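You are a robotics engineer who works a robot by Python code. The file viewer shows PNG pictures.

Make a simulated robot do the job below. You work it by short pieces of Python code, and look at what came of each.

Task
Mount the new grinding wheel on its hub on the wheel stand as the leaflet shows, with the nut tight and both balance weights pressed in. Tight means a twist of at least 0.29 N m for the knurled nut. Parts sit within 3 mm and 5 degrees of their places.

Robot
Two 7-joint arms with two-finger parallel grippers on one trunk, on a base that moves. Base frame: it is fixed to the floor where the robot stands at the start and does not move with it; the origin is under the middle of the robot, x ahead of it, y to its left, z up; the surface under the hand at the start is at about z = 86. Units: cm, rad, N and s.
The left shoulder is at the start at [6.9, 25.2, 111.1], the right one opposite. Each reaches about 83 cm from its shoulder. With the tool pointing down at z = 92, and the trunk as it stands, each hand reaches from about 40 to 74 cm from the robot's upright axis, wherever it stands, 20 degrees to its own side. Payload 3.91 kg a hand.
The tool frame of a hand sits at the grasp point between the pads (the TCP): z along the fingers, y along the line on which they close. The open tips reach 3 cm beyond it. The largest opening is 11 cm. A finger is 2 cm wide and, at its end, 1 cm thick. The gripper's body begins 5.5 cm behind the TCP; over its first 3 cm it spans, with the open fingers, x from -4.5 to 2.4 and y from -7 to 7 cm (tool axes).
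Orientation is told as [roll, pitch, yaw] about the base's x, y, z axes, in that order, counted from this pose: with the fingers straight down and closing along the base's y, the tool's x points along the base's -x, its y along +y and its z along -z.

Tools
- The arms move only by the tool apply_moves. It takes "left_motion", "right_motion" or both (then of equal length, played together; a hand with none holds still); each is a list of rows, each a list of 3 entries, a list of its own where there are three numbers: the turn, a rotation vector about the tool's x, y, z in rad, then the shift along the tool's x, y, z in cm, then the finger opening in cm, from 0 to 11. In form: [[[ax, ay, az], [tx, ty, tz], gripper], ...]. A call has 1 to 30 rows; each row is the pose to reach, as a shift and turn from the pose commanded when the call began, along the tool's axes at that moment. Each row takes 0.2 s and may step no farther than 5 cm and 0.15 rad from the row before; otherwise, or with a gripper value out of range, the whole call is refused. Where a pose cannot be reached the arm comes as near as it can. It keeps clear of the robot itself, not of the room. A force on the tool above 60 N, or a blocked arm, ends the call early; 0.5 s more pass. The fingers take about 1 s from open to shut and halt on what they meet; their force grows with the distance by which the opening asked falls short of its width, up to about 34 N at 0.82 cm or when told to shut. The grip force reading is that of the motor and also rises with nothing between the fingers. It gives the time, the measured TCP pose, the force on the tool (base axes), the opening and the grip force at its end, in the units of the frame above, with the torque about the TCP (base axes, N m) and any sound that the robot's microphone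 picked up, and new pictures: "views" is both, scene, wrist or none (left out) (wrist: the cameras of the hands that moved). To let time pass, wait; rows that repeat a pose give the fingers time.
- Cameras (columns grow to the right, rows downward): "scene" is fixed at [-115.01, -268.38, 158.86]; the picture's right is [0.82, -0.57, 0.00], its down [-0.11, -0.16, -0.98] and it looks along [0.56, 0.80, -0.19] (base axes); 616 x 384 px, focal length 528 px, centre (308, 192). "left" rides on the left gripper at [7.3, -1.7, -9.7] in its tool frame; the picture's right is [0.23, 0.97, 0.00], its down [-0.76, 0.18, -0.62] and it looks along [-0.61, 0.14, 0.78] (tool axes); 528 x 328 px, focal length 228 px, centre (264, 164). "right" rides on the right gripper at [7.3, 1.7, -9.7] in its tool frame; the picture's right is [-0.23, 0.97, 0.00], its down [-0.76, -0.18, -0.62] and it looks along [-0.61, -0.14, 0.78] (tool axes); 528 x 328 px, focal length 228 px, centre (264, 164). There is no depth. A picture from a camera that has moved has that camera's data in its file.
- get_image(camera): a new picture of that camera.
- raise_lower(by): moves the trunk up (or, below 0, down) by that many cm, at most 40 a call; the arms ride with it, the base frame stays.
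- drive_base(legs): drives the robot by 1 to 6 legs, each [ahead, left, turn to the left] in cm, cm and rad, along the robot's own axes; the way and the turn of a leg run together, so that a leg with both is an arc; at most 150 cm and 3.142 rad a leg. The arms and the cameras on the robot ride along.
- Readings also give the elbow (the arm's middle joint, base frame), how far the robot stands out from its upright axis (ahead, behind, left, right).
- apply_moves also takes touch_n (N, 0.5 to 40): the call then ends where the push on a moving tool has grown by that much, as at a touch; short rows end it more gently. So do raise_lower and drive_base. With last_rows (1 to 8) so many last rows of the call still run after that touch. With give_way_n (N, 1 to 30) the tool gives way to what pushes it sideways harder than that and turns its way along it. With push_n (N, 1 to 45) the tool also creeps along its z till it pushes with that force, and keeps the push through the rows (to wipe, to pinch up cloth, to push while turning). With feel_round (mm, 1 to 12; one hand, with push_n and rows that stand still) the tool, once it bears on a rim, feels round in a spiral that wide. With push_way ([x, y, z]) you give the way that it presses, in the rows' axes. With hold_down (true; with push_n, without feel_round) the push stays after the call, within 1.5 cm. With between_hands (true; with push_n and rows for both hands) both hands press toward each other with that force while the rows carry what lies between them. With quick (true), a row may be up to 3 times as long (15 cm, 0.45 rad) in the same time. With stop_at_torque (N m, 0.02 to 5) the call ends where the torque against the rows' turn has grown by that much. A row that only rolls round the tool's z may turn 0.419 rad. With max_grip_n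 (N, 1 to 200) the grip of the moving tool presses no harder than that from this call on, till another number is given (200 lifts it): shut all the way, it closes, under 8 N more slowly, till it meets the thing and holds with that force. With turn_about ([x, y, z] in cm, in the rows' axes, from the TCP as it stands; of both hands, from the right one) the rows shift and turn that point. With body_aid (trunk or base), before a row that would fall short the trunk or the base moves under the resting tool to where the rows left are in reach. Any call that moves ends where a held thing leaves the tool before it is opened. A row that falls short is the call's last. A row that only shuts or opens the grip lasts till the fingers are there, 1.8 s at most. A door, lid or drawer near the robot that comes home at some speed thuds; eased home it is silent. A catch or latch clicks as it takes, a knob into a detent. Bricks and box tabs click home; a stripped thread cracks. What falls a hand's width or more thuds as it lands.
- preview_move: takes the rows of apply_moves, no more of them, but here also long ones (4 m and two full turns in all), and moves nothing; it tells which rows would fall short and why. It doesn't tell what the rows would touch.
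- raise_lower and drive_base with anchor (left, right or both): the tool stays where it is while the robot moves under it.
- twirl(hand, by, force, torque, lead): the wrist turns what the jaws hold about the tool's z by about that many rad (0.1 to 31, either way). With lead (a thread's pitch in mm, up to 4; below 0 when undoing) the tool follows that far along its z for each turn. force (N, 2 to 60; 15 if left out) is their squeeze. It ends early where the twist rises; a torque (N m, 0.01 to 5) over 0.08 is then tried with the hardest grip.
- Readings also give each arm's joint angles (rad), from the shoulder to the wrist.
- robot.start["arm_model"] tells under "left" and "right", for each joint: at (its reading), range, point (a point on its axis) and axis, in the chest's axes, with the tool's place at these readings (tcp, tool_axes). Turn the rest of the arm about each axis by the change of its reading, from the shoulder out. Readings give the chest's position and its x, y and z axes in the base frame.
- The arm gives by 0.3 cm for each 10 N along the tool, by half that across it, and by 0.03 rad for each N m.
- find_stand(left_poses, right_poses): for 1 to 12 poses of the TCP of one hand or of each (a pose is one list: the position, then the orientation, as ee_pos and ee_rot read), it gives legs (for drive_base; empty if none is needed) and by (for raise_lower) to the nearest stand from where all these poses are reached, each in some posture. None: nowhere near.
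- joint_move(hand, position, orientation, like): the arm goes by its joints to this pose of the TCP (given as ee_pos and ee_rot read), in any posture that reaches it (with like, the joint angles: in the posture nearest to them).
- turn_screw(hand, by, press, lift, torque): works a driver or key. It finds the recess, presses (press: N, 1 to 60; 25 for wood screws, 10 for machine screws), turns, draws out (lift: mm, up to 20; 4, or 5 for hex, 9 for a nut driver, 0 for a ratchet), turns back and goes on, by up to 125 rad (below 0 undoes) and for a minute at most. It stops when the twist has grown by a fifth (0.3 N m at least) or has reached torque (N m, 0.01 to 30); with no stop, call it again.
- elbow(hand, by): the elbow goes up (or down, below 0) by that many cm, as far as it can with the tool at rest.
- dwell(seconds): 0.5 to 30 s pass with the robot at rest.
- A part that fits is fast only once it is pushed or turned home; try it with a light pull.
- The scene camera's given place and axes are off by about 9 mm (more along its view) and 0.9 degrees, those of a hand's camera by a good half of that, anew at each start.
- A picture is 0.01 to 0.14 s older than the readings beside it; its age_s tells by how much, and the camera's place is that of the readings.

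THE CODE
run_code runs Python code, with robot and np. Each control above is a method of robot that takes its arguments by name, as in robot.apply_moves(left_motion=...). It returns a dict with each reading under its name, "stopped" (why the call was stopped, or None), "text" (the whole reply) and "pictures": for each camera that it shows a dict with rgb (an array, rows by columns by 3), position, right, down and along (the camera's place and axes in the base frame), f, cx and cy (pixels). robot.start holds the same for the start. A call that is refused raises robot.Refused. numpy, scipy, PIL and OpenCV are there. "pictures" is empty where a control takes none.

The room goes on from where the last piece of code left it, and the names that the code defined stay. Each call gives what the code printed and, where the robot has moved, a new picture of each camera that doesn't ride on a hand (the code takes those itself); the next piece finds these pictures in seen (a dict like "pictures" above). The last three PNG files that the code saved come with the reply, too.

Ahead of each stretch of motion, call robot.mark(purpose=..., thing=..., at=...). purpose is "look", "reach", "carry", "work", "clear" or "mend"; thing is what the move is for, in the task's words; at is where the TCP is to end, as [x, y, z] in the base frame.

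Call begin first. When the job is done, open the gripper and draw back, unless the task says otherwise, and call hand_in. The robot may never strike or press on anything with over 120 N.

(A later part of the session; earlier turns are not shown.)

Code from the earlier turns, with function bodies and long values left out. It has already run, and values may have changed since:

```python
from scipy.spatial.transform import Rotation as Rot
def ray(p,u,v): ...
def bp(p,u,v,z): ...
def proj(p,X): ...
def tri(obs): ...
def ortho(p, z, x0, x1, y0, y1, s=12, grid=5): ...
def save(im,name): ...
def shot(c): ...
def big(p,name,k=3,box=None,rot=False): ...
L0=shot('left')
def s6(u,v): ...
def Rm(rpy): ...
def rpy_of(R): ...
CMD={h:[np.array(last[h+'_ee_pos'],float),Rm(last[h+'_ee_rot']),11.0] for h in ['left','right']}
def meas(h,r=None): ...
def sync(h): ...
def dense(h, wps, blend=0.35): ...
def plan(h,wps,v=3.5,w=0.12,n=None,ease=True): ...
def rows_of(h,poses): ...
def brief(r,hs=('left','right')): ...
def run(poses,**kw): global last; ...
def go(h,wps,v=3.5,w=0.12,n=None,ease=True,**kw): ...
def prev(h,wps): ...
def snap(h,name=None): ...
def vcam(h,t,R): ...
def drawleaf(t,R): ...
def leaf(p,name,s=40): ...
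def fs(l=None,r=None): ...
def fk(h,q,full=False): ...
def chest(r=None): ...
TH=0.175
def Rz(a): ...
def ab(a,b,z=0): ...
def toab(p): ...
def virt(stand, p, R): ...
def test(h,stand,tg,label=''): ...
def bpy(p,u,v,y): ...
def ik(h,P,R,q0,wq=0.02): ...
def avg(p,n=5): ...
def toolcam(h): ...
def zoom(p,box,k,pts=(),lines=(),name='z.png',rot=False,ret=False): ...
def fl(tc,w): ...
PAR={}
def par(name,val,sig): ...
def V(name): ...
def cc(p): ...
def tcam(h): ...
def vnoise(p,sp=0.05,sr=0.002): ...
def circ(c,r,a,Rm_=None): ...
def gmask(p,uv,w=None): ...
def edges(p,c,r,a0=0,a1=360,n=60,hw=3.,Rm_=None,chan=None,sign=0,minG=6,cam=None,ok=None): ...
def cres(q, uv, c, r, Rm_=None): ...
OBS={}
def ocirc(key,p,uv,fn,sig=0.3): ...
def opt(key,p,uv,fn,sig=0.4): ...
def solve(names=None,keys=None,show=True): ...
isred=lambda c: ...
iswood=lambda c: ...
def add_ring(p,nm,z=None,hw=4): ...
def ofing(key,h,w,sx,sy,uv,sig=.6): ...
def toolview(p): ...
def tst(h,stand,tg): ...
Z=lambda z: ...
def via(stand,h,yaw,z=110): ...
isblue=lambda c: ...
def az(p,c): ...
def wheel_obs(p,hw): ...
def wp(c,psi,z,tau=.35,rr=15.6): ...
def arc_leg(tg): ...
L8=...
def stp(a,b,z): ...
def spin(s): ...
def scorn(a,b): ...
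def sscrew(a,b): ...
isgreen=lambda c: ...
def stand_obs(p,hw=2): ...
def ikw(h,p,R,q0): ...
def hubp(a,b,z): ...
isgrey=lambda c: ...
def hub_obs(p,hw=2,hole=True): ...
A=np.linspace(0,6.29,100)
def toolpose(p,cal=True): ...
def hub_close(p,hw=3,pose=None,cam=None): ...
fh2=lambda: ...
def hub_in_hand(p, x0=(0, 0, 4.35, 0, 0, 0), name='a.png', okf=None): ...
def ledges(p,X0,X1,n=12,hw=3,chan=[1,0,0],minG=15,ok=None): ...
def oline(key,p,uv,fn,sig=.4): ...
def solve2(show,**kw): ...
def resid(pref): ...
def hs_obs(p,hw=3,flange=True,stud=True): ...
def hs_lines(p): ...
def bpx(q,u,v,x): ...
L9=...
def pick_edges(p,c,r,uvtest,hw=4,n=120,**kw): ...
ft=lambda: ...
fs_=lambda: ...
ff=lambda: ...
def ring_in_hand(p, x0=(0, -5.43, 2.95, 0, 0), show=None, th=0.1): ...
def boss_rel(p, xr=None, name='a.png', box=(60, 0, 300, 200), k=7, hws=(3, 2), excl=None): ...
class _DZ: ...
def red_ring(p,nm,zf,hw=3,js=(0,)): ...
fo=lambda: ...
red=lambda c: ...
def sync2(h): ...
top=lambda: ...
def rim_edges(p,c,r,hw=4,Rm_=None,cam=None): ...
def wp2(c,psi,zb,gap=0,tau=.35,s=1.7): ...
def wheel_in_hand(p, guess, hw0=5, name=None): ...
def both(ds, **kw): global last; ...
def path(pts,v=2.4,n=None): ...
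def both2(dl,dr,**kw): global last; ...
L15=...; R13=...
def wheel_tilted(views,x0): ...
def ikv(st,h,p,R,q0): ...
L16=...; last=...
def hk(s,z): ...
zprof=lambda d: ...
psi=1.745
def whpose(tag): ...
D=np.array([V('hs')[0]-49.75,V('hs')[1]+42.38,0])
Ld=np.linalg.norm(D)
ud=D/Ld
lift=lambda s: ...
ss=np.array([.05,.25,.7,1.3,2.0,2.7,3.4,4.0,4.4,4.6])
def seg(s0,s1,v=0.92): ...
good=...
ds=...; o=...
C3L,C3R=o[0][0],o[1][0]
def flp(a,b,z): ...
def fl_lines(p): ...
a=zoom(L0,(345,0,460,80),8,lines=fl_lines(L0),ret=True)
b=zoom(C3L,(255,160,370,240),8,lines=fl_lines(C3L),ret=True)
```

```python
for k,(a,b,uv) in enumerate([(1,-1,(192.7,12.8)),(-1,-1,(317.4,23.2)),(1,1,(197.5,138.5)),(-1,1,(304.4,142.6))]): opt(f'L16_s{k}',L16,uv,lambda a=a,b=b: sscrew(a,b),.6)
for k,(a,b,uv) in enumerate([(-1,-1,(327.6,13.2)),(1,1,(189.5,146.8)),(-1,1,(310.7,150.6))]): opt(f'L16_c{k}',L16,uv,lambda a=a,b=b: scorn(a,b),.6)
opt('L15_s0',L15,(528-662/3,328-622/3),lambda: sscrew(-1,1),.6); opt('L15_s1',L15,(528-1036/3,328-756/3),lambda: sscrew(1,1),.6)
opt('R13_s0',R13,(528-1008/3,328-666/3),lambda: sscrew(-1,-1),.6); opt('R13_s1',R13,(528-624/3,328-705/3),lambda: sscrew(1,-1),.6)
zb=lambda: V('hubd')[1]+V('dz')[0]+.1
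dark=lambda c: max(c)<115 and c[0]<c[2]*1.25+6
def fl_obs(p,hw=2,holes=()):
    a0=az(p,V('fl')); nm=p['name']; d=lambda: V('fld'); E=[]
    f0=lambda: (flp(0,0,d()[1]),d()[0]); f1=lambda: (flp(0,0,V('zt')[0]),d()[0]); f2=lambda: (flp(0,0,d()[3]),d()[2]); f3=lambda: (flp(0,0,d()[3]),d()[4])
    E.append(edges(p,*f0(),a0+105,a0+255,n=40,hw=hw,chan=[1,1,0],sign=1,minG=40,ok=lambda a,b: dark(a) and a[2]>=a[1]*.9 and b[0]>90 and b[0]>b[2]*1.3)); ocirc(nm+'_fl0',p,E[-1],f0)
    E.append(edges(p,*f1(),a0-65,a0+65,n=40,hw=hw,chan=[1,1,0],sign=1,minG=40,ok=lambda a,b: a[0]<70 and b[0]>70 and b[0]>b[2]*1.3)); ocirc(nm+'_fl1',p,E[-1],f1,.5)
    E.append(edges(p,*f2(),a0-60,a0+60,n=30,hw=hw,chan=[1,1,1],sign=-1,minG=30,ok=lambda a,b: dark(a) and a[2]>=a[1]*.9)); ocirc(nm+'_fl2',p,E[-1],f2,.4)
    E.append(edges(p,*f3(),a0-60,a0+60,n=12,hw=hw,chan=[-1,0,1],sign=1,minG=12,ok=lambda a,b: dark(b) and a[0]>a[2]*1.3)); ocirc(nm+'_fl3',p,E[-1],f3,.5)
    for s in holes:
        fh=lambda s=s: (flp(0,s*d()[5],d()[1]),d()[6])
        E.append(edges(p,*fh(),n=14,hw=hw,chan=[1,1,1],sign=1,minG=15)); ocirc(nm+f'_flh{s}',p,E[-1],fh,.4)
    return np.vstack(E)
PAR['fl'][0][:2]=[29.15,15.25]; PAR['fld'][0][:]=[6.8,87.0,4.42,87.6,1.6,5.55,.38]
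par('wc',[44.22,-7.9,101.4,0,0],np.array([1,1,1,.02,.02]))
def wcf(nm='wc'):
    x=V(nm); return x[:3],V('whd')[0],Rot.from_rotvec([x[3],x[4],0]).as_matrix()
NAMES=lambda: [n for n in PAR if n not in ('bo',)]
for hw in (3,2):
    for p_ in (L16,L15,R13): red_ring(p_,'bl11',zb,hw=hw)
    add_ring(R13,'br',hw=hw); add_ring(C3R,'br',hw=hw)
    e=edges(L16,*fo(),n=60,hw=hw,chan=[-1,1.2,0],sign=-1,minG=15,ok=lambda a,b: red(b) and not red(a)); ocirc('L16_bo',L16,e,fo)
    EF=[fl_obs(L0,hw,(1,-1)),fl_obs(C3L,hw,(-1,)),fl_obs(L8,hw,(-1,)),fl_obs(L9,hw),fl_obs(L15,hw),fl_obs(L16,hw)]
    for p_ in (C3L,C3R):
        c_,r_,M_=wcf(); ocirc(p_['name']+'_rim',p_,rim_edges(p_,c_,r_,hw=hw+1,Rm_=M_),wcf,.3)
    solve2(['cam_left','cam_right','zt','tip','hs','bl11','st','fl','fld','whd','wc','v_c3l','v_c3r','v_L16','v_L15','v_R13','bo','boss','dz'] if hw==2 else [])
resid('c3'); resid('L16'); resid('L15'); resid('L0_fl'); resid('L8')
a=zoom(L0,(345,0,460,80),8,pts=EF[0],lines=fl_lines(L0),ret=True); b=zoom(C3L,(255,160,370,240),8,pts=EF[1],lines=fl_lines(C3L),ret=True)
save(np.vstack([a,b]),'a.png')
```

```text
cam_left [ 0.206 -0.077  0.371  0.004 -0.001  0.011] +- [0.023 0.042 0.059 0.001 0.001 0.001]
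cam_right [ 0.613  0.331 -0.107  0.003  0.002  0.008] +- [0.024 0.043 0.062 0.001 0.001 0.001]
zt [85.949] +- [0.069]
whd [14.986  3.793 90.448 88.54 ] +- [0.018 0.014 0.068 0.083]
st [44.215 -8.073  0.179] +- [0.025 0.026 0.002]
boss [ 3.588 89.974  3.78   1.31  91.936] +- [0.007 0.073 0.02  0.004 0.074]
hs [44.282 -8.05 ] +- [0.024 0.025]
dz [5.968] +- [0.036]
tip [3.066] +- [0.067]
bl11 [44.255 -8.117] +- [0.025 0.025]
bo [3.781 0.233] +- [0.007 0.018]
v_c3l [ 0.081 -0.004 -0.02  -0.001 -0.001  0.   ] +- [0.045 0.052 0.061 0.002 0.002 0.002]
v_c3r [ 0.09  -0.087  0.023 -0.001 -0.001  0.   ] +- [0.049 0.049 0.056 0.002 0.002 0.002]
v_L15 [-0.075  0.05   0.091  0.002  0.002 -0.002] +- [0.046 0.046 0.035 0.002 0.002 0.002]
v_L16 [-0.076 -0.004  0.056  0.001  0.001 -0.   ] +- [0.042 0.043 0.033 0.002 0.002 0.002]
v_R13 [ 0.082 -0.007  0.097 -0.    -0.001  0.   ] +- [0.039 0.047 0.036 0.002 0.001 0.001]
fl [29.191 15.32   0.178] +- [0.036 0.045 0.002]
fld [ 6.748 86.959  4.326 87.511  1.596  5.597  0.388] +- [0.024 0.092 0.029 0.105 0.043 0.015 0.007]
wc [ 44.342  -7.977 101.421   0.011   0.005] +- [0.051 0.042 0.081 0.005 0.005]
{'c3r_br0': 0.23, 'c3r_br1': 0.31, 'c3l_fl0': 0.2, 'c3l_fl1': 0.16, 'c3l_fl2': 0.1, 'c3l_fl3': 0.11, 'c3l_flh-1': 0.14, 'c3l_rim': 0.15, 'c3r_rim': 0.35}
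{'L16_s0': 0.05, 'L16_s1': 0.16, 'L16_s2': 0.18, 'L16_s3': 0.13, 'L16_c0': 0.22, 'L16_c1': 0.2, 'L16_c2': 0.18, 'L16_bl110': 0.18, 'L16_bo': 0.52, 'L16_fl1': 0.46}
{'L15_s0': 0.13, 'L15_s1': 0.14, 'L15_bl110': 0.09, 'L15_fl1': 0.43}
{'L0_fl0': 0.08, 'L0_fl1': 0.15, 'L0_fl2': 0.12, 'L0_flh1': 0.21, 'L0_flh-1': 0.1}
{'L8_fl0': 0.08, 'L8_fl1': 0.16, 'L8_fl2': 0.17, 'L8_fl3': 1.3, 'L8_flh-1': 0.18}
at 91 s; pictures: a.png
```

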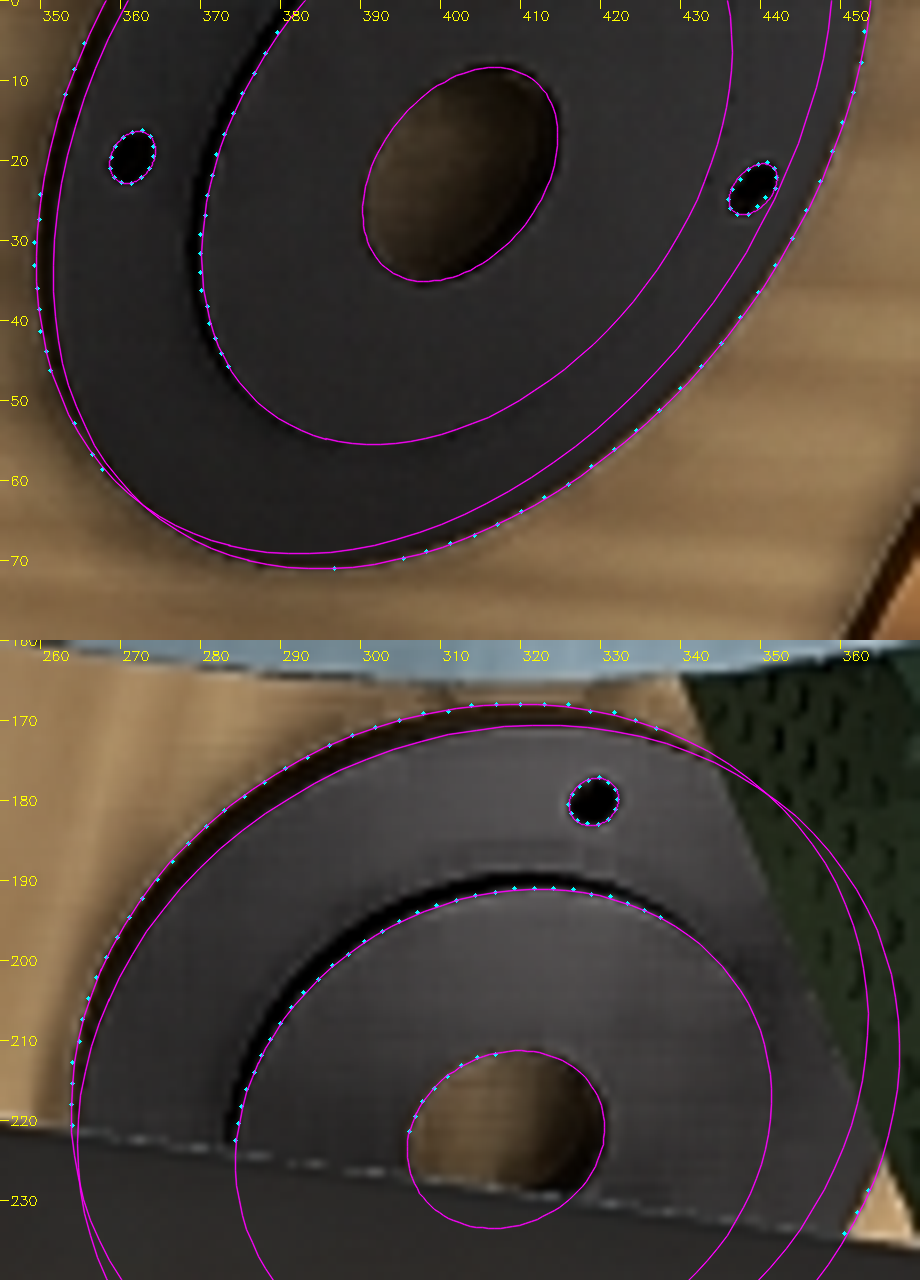

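```python
fr=np.array([.1,.3,.55,.78,.93,1,1])
base=np.outer(np.minimum(fr*2,1),[-0.05,-0.09,0])+np.outer(fr,[0,0,-3.1])
lev=np.outer(np.minimum(fr*2,1),[0,0,.16])
both2(base-lev,base+lev,push_n=38,between_hands=True)
def wheel_meas(tag,guess):
    ps=[]
    for h in ('left','right'):
        p_=snap(h,tag+h[0]); avg(p_,5); vnoise(p_,.08,.0025); ps.append(p_)
    nm='w_'+tag; par(nm,guess,np.array([1,1,1,.01,.01]))
    for hw in (4,2):
        add_ring(ps[1],'br',hw=hw); ef=fl_obs(ps[0],min(hw,3),(-1,))
        for p_ in ps:
            c_,r_,M_=wcf(nm); ocirc(p_['name']+'_rim',p_,rim_edges(p_,c_,r_,hw=hw+1,Rm_=M_),lambda: wcf(nm),.3)
        solve(names=[nm]+['v_'+p_['name'] for p_ in ps],keys=[k for k in OBS if k.startswith(tag)],show=hw==2)
    c_,r_,M_=wcf(nm); print('underside centre',c_-M_[:,2]*1.95,'hub',V('hs'))
    return ps
c4=wheel_meas('c4',[44.28,-8.05,98.3,0,0.005])
big(c4[0],'l.png',2,rot=True); big(c4[1],'r.png',2,rot=True)
```

```text
t 93.0 stopped None
  left [41.45, 6.89, 97.36] [0.014, 0.368, 1.756] F [-6.2, 37.5, -15.8] T [0.54, 0.2, -0.21] w 10.99 1.0 q [1.84, 1.274, -1.169, 1.944, -1.272, 1.541, -0.897]
  right [47.05, -23.08, 97.5] [-0.003, 0.351, -1.4] F [6.1, -37.6, -15.6] T [-0.63, -0.18, 0.4] w 10.92 2.8 q [2.164, 0.363, -1.545, 1.854, -1.454, 1.251, -0.065]
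  > left joints allow a turn about the tool's z of: [2.094, -3.84]
  > right joints allow a turn about the tool's z of: [3.84, -2.967]
w_c4 [44.325 -8.047 98.352  0.004  0.004] +- [0.043 0.034 0.043 0.004 0.004]
v_c4l [ 0.04   0.006 -0.009 -0.    -0.001  0.001] +- [0.042 0.045 0.049 0.002 0.002 0.002]
v_c4r [ 0.049 -0.067  0.032 -0.002  0.    -0.   ] +- [0.042 0.04  0.051 0.002 0.002 0.001]
{'c4r_br0': 0.22, 'c4r_br1': 0.18, 'c4l_fl1': 0.18, 'c4l_fl2': 0.14, 'c4l_fl3': 0.17, 'c4l_flh-1': 0.11, 'c4l_rim': 0.14, 'c4r_rim': 0.24}
underside centre [44.317 -8.039 96.402] hub [44.282 -8.05 ]
at 93 s; pictures: scene, l.png, r.png
```

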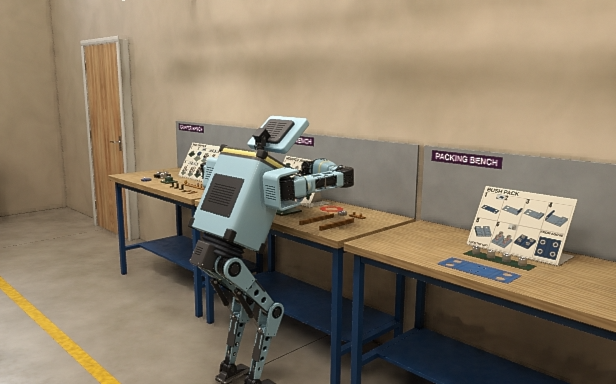

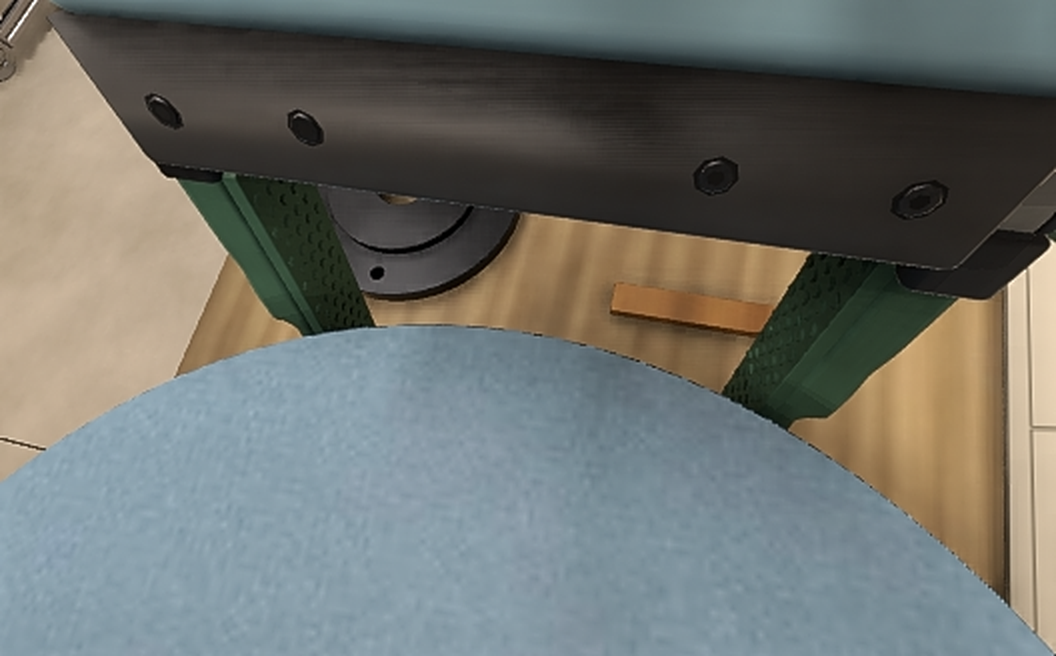

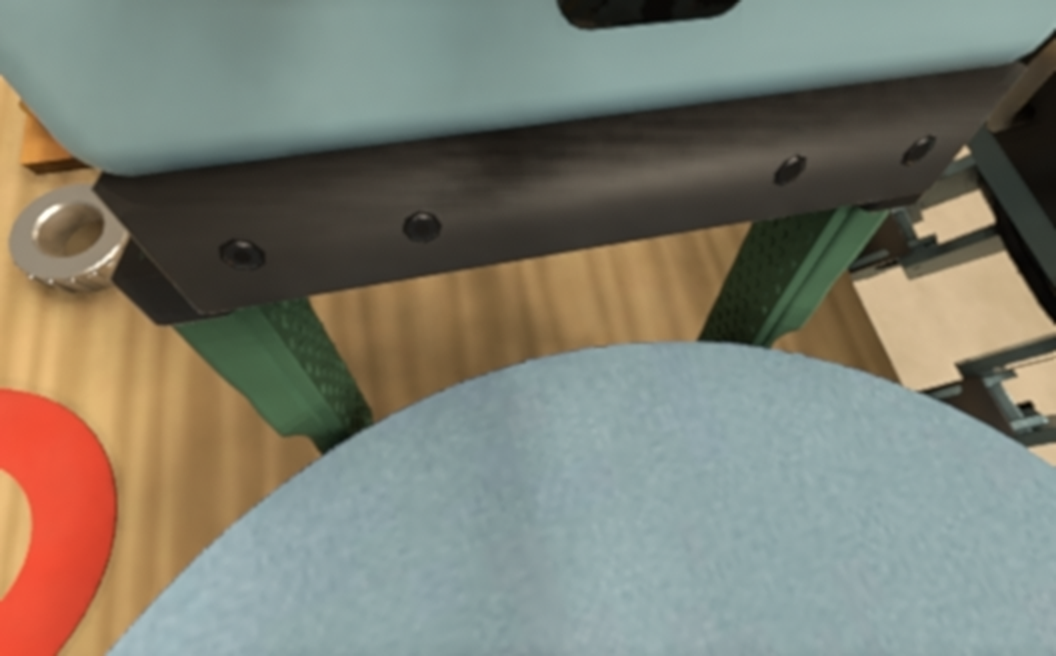

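```python
zs=np.array([.15,.35,.55,.75,.95,1.15,1.3])
both([[-.03,-.01,-z] for z in zs],push_n=38,between_hands=True)
Ft=np.array(last['left_wrist_force'])+last['right_wrist_force']; print('net',Ft)
if Ft[2]<-20:
    c=np.clip(Ft[:2]*0.006,-.06,.06)
    zs=np.array([.2,.5,.85,1.2,1.55,1.85,2.1,2.3,2.5,2.65])
    both([[c[0],c[1],-z] for z in zs],push_n=38,between_hands=True)
    Ft=np.array(last['left_wrist_force'])+last['right_wrist_force']; print('net',Ft)
o=whpose('c5')
```

```text
t 94.8 stopped None
  left [41.45, 6.98, 96.08] [0.014, 0.368, 1.756] F [-6.4, 37.1, -14.7] T [0.5, 0.21, -0.24] w 10.99 1.4 q [1.813, 1.278, -1.178, 1.948, -1.29, 1.515, -0.909]
  right [46.99, -23.24, 96.05] [-0.001, 0.349, -1.397] F [7.0, -36.9, -15.1] T [-0.66, -0.19, 0.38] w 10.92 3.8 q [2.143, 0.363, -1.562, 1.857, -1.478, 1.236, -0.061]
  > left joints allow a turn about the tool's z of: [2.094, -3.84]
  > right joints allow a turn about the tool's z of: [3.84, -2.967]
net [  0.6   0.2 -29.8]
t 97.0 stopped None
  left [41.41, 7.01, 94.14] [0.009, 0.372, 1.755] F [-4.3, 38.5, -1.9] T [0.3, 0.32, -0.27] w 11.0 1.0 q [1.766, 1.285, -1.192, 1.951, -1.318, 1.463, -0.93]
  right [47.03, -23.23, 94.27] [0.004, 0.362, -1.396] F [6.4, -36.3, 0.5] T [-0.44, -0.06, 0.4] w 10.92 3.9 q [2.108, 0.368, -1.581, 1.864, -1.522, 1.203, -0.065]
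  > left joints allow a turn about the tool's z of: [2.094, -3.84]
  > right joints allow a turn about the tool's z of: [2.967, -2.967]
net [ 2.1  2.2 -1.4]
c5l wheel centre [44.256 -8.192 95.073] in tool [14.574 -0.029  4.69 ] 56 0.14 tool [41.436  6.825 94.122]
c5r wheel centre [44.213 -8.087 95.018] in tool [14.602 -0.109  4.782] 53 0.22 tool [ 46.956 -23.189  94.316]
at 97 s; pictures: scene
```

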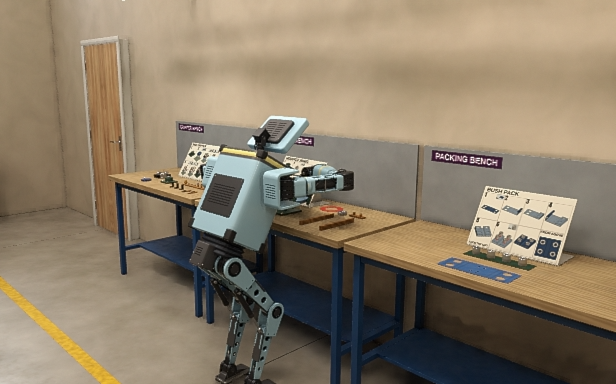

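```python
u=np.array([np.cos(psi),np.sin(psi),0])
robot.mark(purpose='clear',thing='grinding wheel',at=(CMD['left'][0]+u*1.8+[0,0,5]).tolist())
o_=np.array([.3,.7,1.2,1.8,2.3,2.6,2.7]); z_=np.array([0,0,0,0,.5,2,4.5])
both2(np.outer(o_,u)+np.outer(z_,[0,0,1]),-np.outer(o_,u)+np.outer(z_,[0,0,1]))
sync2('left'); sync2('right')
yb=1.745; ty=np.array([-np.sin(yb),np.cos(yb)]); g=V('br')+5.42*ty; RB=Rm([0,0,yb]); print(g)
wl=[(CMD['left'][0]+[1.5,-1.5,4.5],Rm([0,.3,1.75]),10),(np.array([53,-6,104.5]),Rm([0,.1,1.745]),7),(np.array([g[0]-2,g[1]+.5,102]),RB,5),(np.array([g[0],g[1],97]),RB,4.8)]
wr=[(np.array([53,-36,103]),Rm([0,.25,-1.3]),11),(np.array([63,-48,104]),Rm([0,0,-1.0]),9)]
pl=plan('left',wl,v=3.6); n=len(pl); pr=plan('right',wr,n=n-4); pr=pr+[pr[-1]]*4
r=robot.preview_move(left_motion=rows_of('left',pl),right_motion=rows_of('right',pr)); print(n,r['text'])
r2=prev('left',wl+[(np.array([g[0],g[1],88.8]),RB,4.8)])
if 'every row' in r['text']:
    robot.mark(purpose='reach',thing='blotter (second)',at=[g[0],g[1],89.05])
    run({'left':pl,'right':pr})
    L20=snap('left','L20'); avg(L20); vnoise(L20,.08,.0025)
    for hw in (5,2): add_ring(L20,'br',hw=hw); solve(names=['v_L20'],keys=['L20_br0','L20_br1'],show=hw==2)
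    t,R=toolpose(L20); print(t,rpy_of(R)); big(L20,'l.png',3,rot=True)
```

```text
t 99.0 stopped None
  left [40.94, 8.27, 98.64] [0.001, 0.403, 1.746] F [-0.4, -1.0, 0.5] T [0.01, 0.0, -0.01] w 10.93 0.1 q [1.817, 1.306, -1.121, 1.92, -1.23, 1.555, -0.955]
  right [46.86, -24.52, 99.05] [0.005, 0.396, -1.4] F [0.9, -0.3, -0.9] T [0.0, 0.03, 0.03] w 10.8 0.0 q [2.159, 0.424, -1.506, 1.906, -1.443, 1.244, -0.065]
  > left joints allow a turn about the tool's z of: [2.094, -3.84]
  > right joints allow a turn about the tool's z of: [3.142, -2.793]
[ 67.216 -19.013]
14 every row is in reach
every row is in reach
t 102.3 stopped None
  left [67.21, -18.92, 97.02] [0.001, -0.003, 1.744] F [0.4, 0.2, 0.4] T [-0.03, -0.02, -0.01] w 6.15 0.0 q [2.126, -0.058, -1.463, 0.639, -1.628, 1.677, -0.89]
  right [63.25, -47.97, 104.0] [-0.003, 0.001, -0.993] F [0.5, -0.4, -0.2] T [-0.03, -0.01, 0.02] w 9.01 0.1 q [2.292, 0.717, -1.536, 1.527, -1.412, 1.756, -1.131]
  > left joints allow a turn about the tool's z of: [2.094, -3.84]
  > right joints allow a turn about the tool's z of: [4.189, -1.745]
v_L20 [ 0.021  0.048  0.02  -0.001 -0.    -0.   ] +- [0.043 0.04  0.027 0.002 0.002 0.002]
{'L20_br0': 0.2, 'L20_br1': 0.21}
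[ 67.293 -18.853  97.05 ] [ 0.001 -0.003  1.748]
at 103 s; pictures: scene, l.png
```

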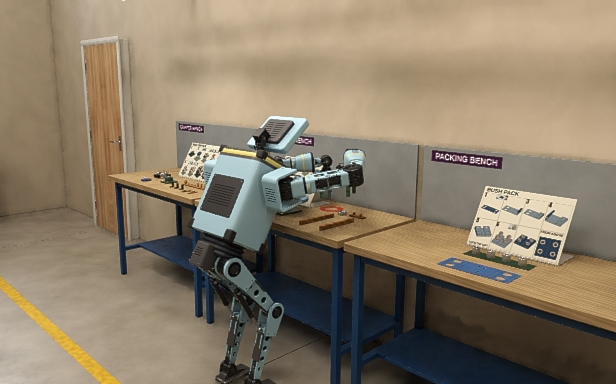

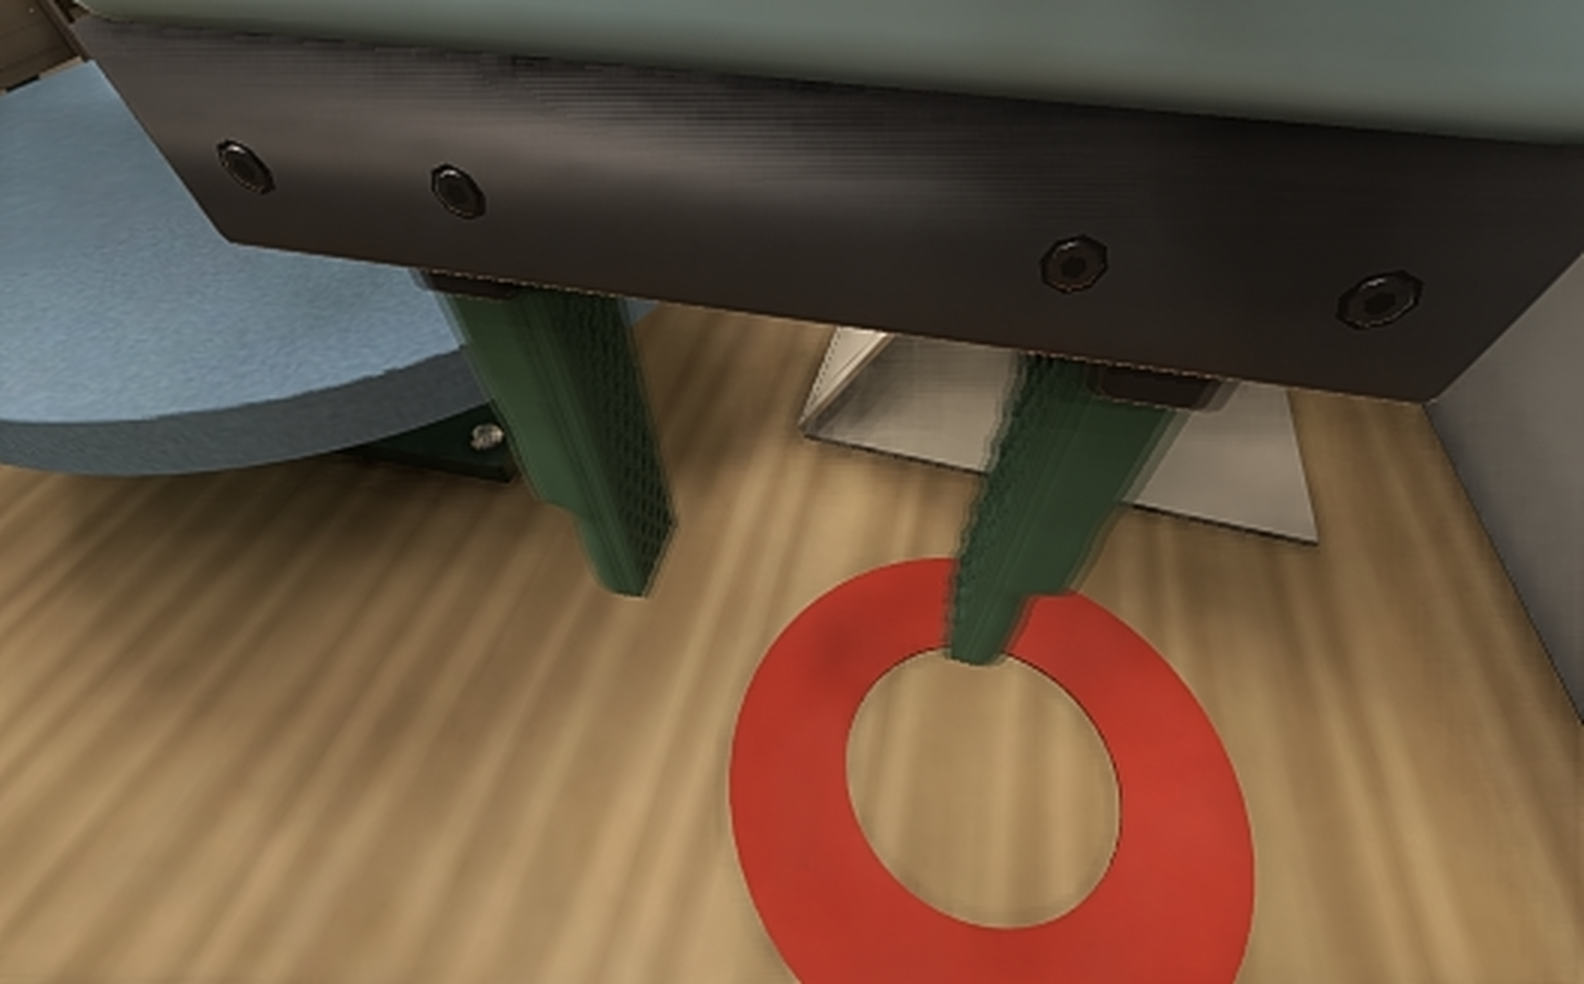

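```python
p,Rc,_=CMD['left']; d=np.array([g[0],g[1],0])-t; d[2]=0; d*=.8
RBc=Rc@Rot.from_rotvec(Rot.from_matrix(R.T@RB).as_rotvec()*.6).as_matrix()
p1=p+d
run({'left':[([p1[0],p1[1],z],RBc,4.5) for z in (95.8,93.8,91.8,90.5,89.9)]})
r=run({'left':[([p1[0],p1[1],z],RBc,4.5) for z in (89.55,89.3,89.15,89.05,88.95,88.85,88.75,88.65)]},touch_n=2.0,max_grip_n=5)
L21=snap('left','L21'); avg(L21,3); x=ring_in_hand(L21); big(L21,'l.png',2,rot=True)
if r['stopped'] and abs(x[1]+5.42)<.4 and abs(x[0])<.4 and last['left_ee_pos'][2]<89.25:
    p,R,_=CMD['left']
    run({'left':[(p,R,4.5),(p,R,4.2),(p,R,0),(p,R,0)]},push_n=2.5,max_grip_n=5)
    L22=snap('left','L22'); x=ring_in_hand(L22); big(L22,'l.png',2,rot=True)
```

```text
t 104.5 stopped None
  left [67.35, -19.08, 89.93] [-0.001, -0.003, 1.743] F [1.0, 0.4, -0.3] T [0.01, -0.04, -0.02] w 4.69 0.0 q [2.016, -0.052, -1.503, 0.656, -1.667, 1.567, -0.881]
  > left joints allow a turn about the tool's z of: [2.094, -3.84]
t 106.2 stopped stopped in row 6 (left hand): the force on the tool changed by as much as was asked; the commanded pose now lies on the row's line, as far along as the tool got
  left [67.19, -19.22, 89.04] [0.001, -0.001, 1.744] F [0.1, -0.2, -0.7] T [0.01, 0.01, -0.02] w 4.49 0.1 q [2.002, -0.051, -1.506, 0.658, -1.672, 1.555, -0.88]
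  > left joints allow a turn about the tool's z of: [2.094, -3.84]
  > stopped in row 6 (left hand): the force on the tool changed by as much as was asked; the commanded pose now lies on the row's line, as far along as the tool got
ring in tool frame [-0.084 -5.384  2.947  0.001 -0.002] n [82, 103] rms 0.32346018906728
t 107.9 stopped None
  left [67.2, -19.21, 89.04] [0.001, -0.001, 1.744] F [0.6, -1.1, 2.7] T [0.05, 0.03, -0.01] w 3.45 4.1 q [2.0, -0.049, -1.506, 0.66, -1.67, 1.553, -0.881]
  > left joints allow a turn about the tool's z of: [2.094, -3.84]
ring in tool frame [-0.015 -5.463  2.953 -0.    -0.006] n [76, 90] rms 0.28528147628710904
at 108 s; pictures: scene, l.png
```

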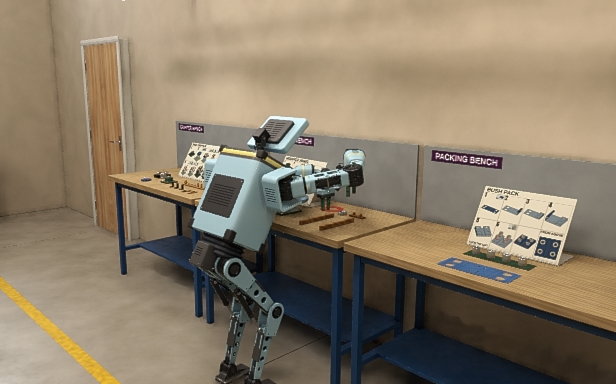

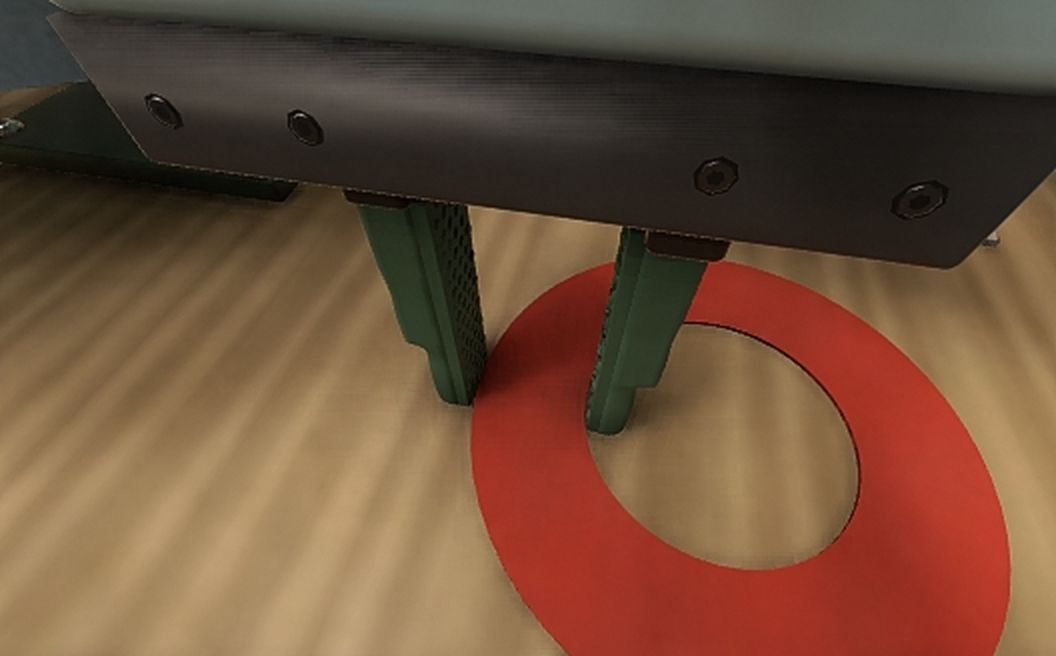

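```python
p,R,_=CMD['left']
robot.mark(purpose='carry',thing='blotter (second)',at=[38.95,-9.0,99.05])
ps=[(p+[0,0,dz],R,0) for dz in (0.05,0.12,0.3,0.9,2,3.6,5.4,7.2,8.6,9.4)]
r=run({'left':ps})
L23=snap('left','L23'); avg(L23,3); xr=ring_in_hand(L23); big(L23,'l.png',2,rot=True)
```

```text
t 110.4 stopped None
  left [67.22, -19.12, 98.39] [0.001, 0.001, 1.744] F [0.4, 0.4, -0.8] T [0.0, 0.01, -0.01] w 3.45 3.8 q [2.145, -0.063, -1.457, 0.628, -1.618, 1.691, -0.894]
  > left joints allow a turn about the tool's z of: [2.094, -3.84]
ring in tool frame [-0.016 -5.456  2.983 -0.005 -0.005] n [78, 97] rms 0.3997377731770788
at 110 s; pictures: scene, l.png
```

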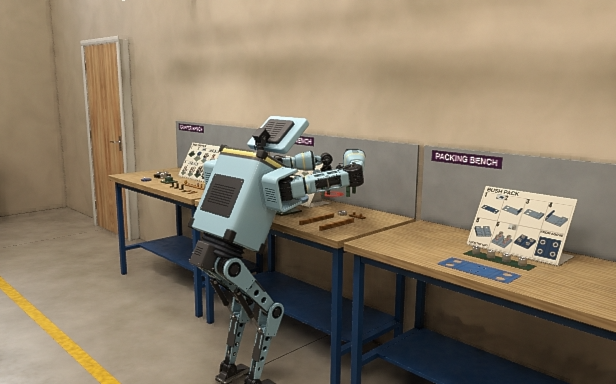

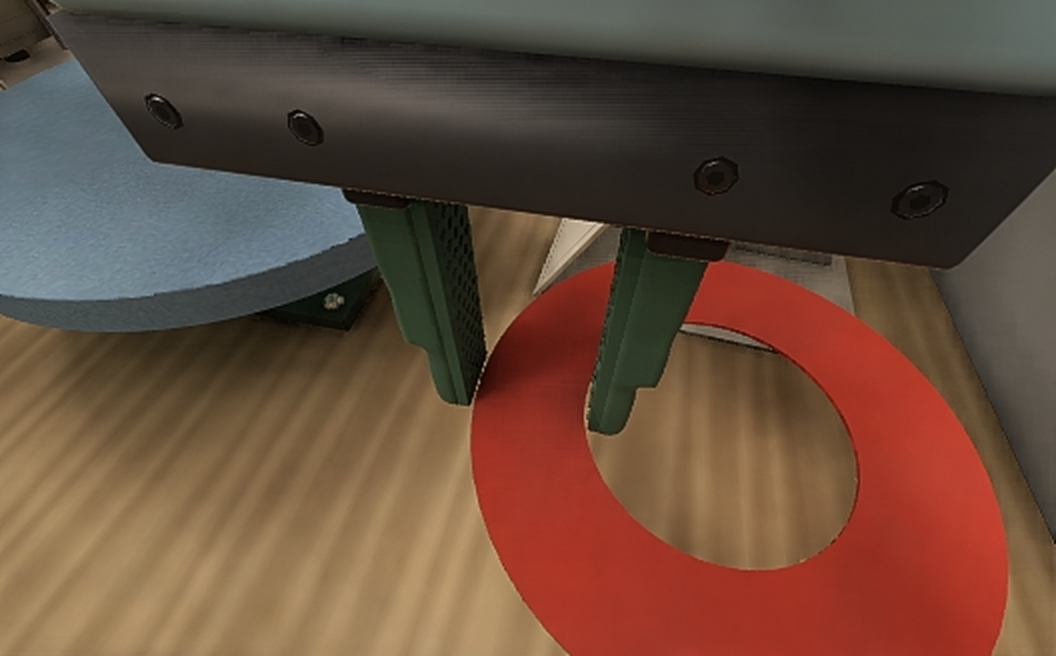

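```python
sync2('left')
RL=Rm([0,0,1.745]); pL=np.array([*V('hs'),0])-RL@np.array([xr[0],xr[1],0]); pL[2]=100.0
go('left',[([61,-18,102.5],RL,0),([43,-10.5,103],RL,0),(pL+[0.3,-.1,2.2],RL,0),(pL,RL,0)],v=3.2)
L24=snap('left','L24'); avg(L24); vnoise(L24,.08,.0025)
xr=ring_in_hand(L24)
t,R=boss_rel(L24,xr,hws=(5,3,2)); print(t,rpy_of(R),'ring centre',t+R@xr[:3],'boss',V('hs'))
```

```text
t 113.2 stopped None
  left [38.71, -9.13, 100.09] [0.001, -0.001, 1.744] F [-0.8, 0.2, 1.3] T [-0.01, 0.01, -0.04] w 3.45 4.0 q [2.143, 0.824, -1.386, 2.218, -1.388, 1.73, -0.175]
  > left joints allow a turn about the tool's z of: [2.793, -3.142]
ring in tool frame [-0.016 -5.449  2.968 -0.009  0.001] n [2, 90] rms 0.2478747862178502
{'L24_b1': 0.08, 'L24_st': 0.42}
view shift [ 0.085  0.043  0.032  0.001 -0.    -0.001]
[ 38.897  -9.066 100.164] [-0.001  0.002  1.746] ring centre [44.263 -8.106 97.2  ] boss [44.282 -8.05 ]
at 113 s; pictures: scene, a.png
```

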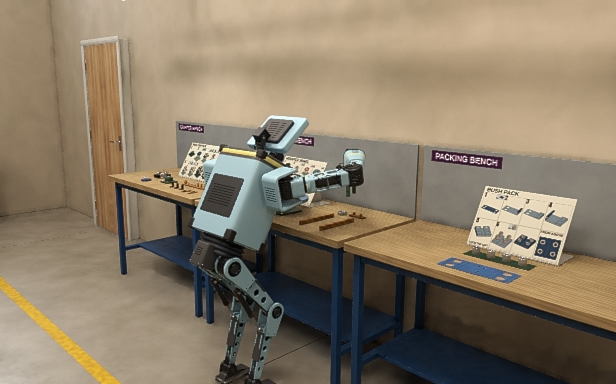

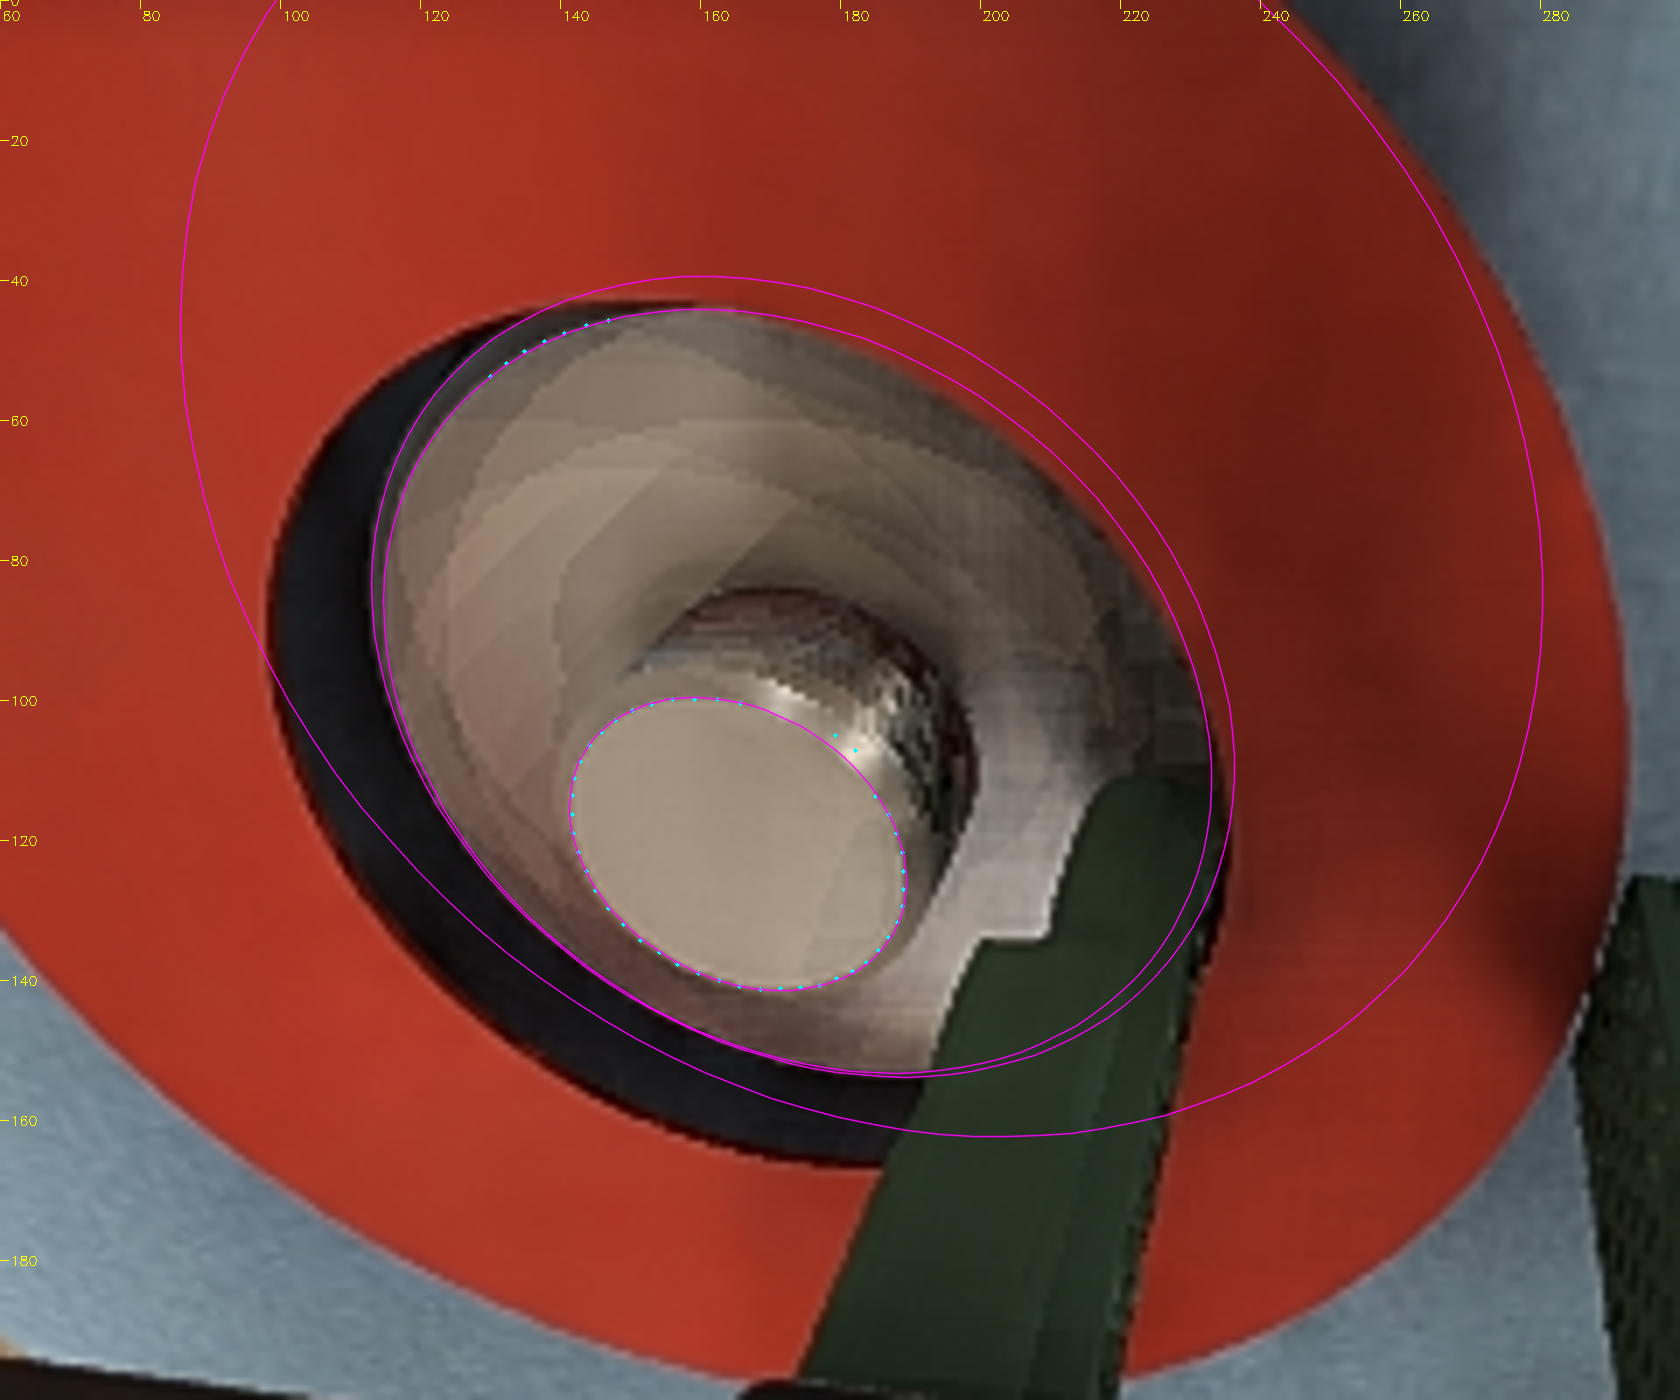

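```python
p,Rc,_=CMD['left']; d=np.array([-0.01,0.055,-1.1])
run({'left':[(p+d*[1,1,f],Rc,0) for f in (.35,.7,.92,1)]})
L25=snap('left','L25'); avg(L25,3); vnoise(L25,.08,.0025)
t,R=boss_rel(L25,xr,hws=(4,2),name=None); e=(t+R@xr[:3])[:2]-V('hs'); print(t,'offset',e)
if np.linalg.norm(e)<.12:
    p,Rc,_=CMD['left']; p2=p+[-e[0]-.03,-e[1],min(0,99.0-t[2])]
    run({'left':[(p2,Rc,0),(p2,Rc,4.2),(p2,Rc,4.2),(p2,Rc,4.2)]})
    L26=snap('left','L26'); avg(L26,3); vnoise(L26,.08,.0025)
    zoom(L26,(0,0,330,215),5,lines=[proj(cc(L26),circ([*V('hs'),95.15],7.22,A))],name='a.png')
```

```text
t 114.7 stopped stopped in row 4 (left hand): the held thing left the tool; the commanded pose is now the measured one
  left [38.75, -9.06, 99.01] [-0.001, 0.001, 1.74] F [-3.6, -0.8, 0.3] T [-0.03, 0.16, -0.02] w 3.22 1.6 q [2.121, 0.827, -1.398, 2.222, -1.415, 1.717, -0.18]
  > left joints allow a turn about the tool's z of: [2.793, -3.142]
  > stopped in row 4 (left hand): the held thing left the tool; the commanded pose is now the measured one
{'L25_b1': 0.1, 'L25_st': 0.29}
view shift [ 0.017 -0.099  0.002 -0.001 -0.    -0.   ]
[38.918 -8.996 99.01 ] offset [0.003 0.009]
t 116.3 stopped None
  left [38.81, -9.0, 99.05] [0.001, -0.001, 1.74] F [-0.2, 0.3, 0.6] T [-0.01, -0.06, -0.03] w 4.17 0.2 q [2.121, 0.829, -1.396, 2.222, -1.415, 1.719, -0.183]
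  > left joints allow a turn about the tool's z of: [2.793, -3.142]
at 116 s; pictures: scene, a.png
```

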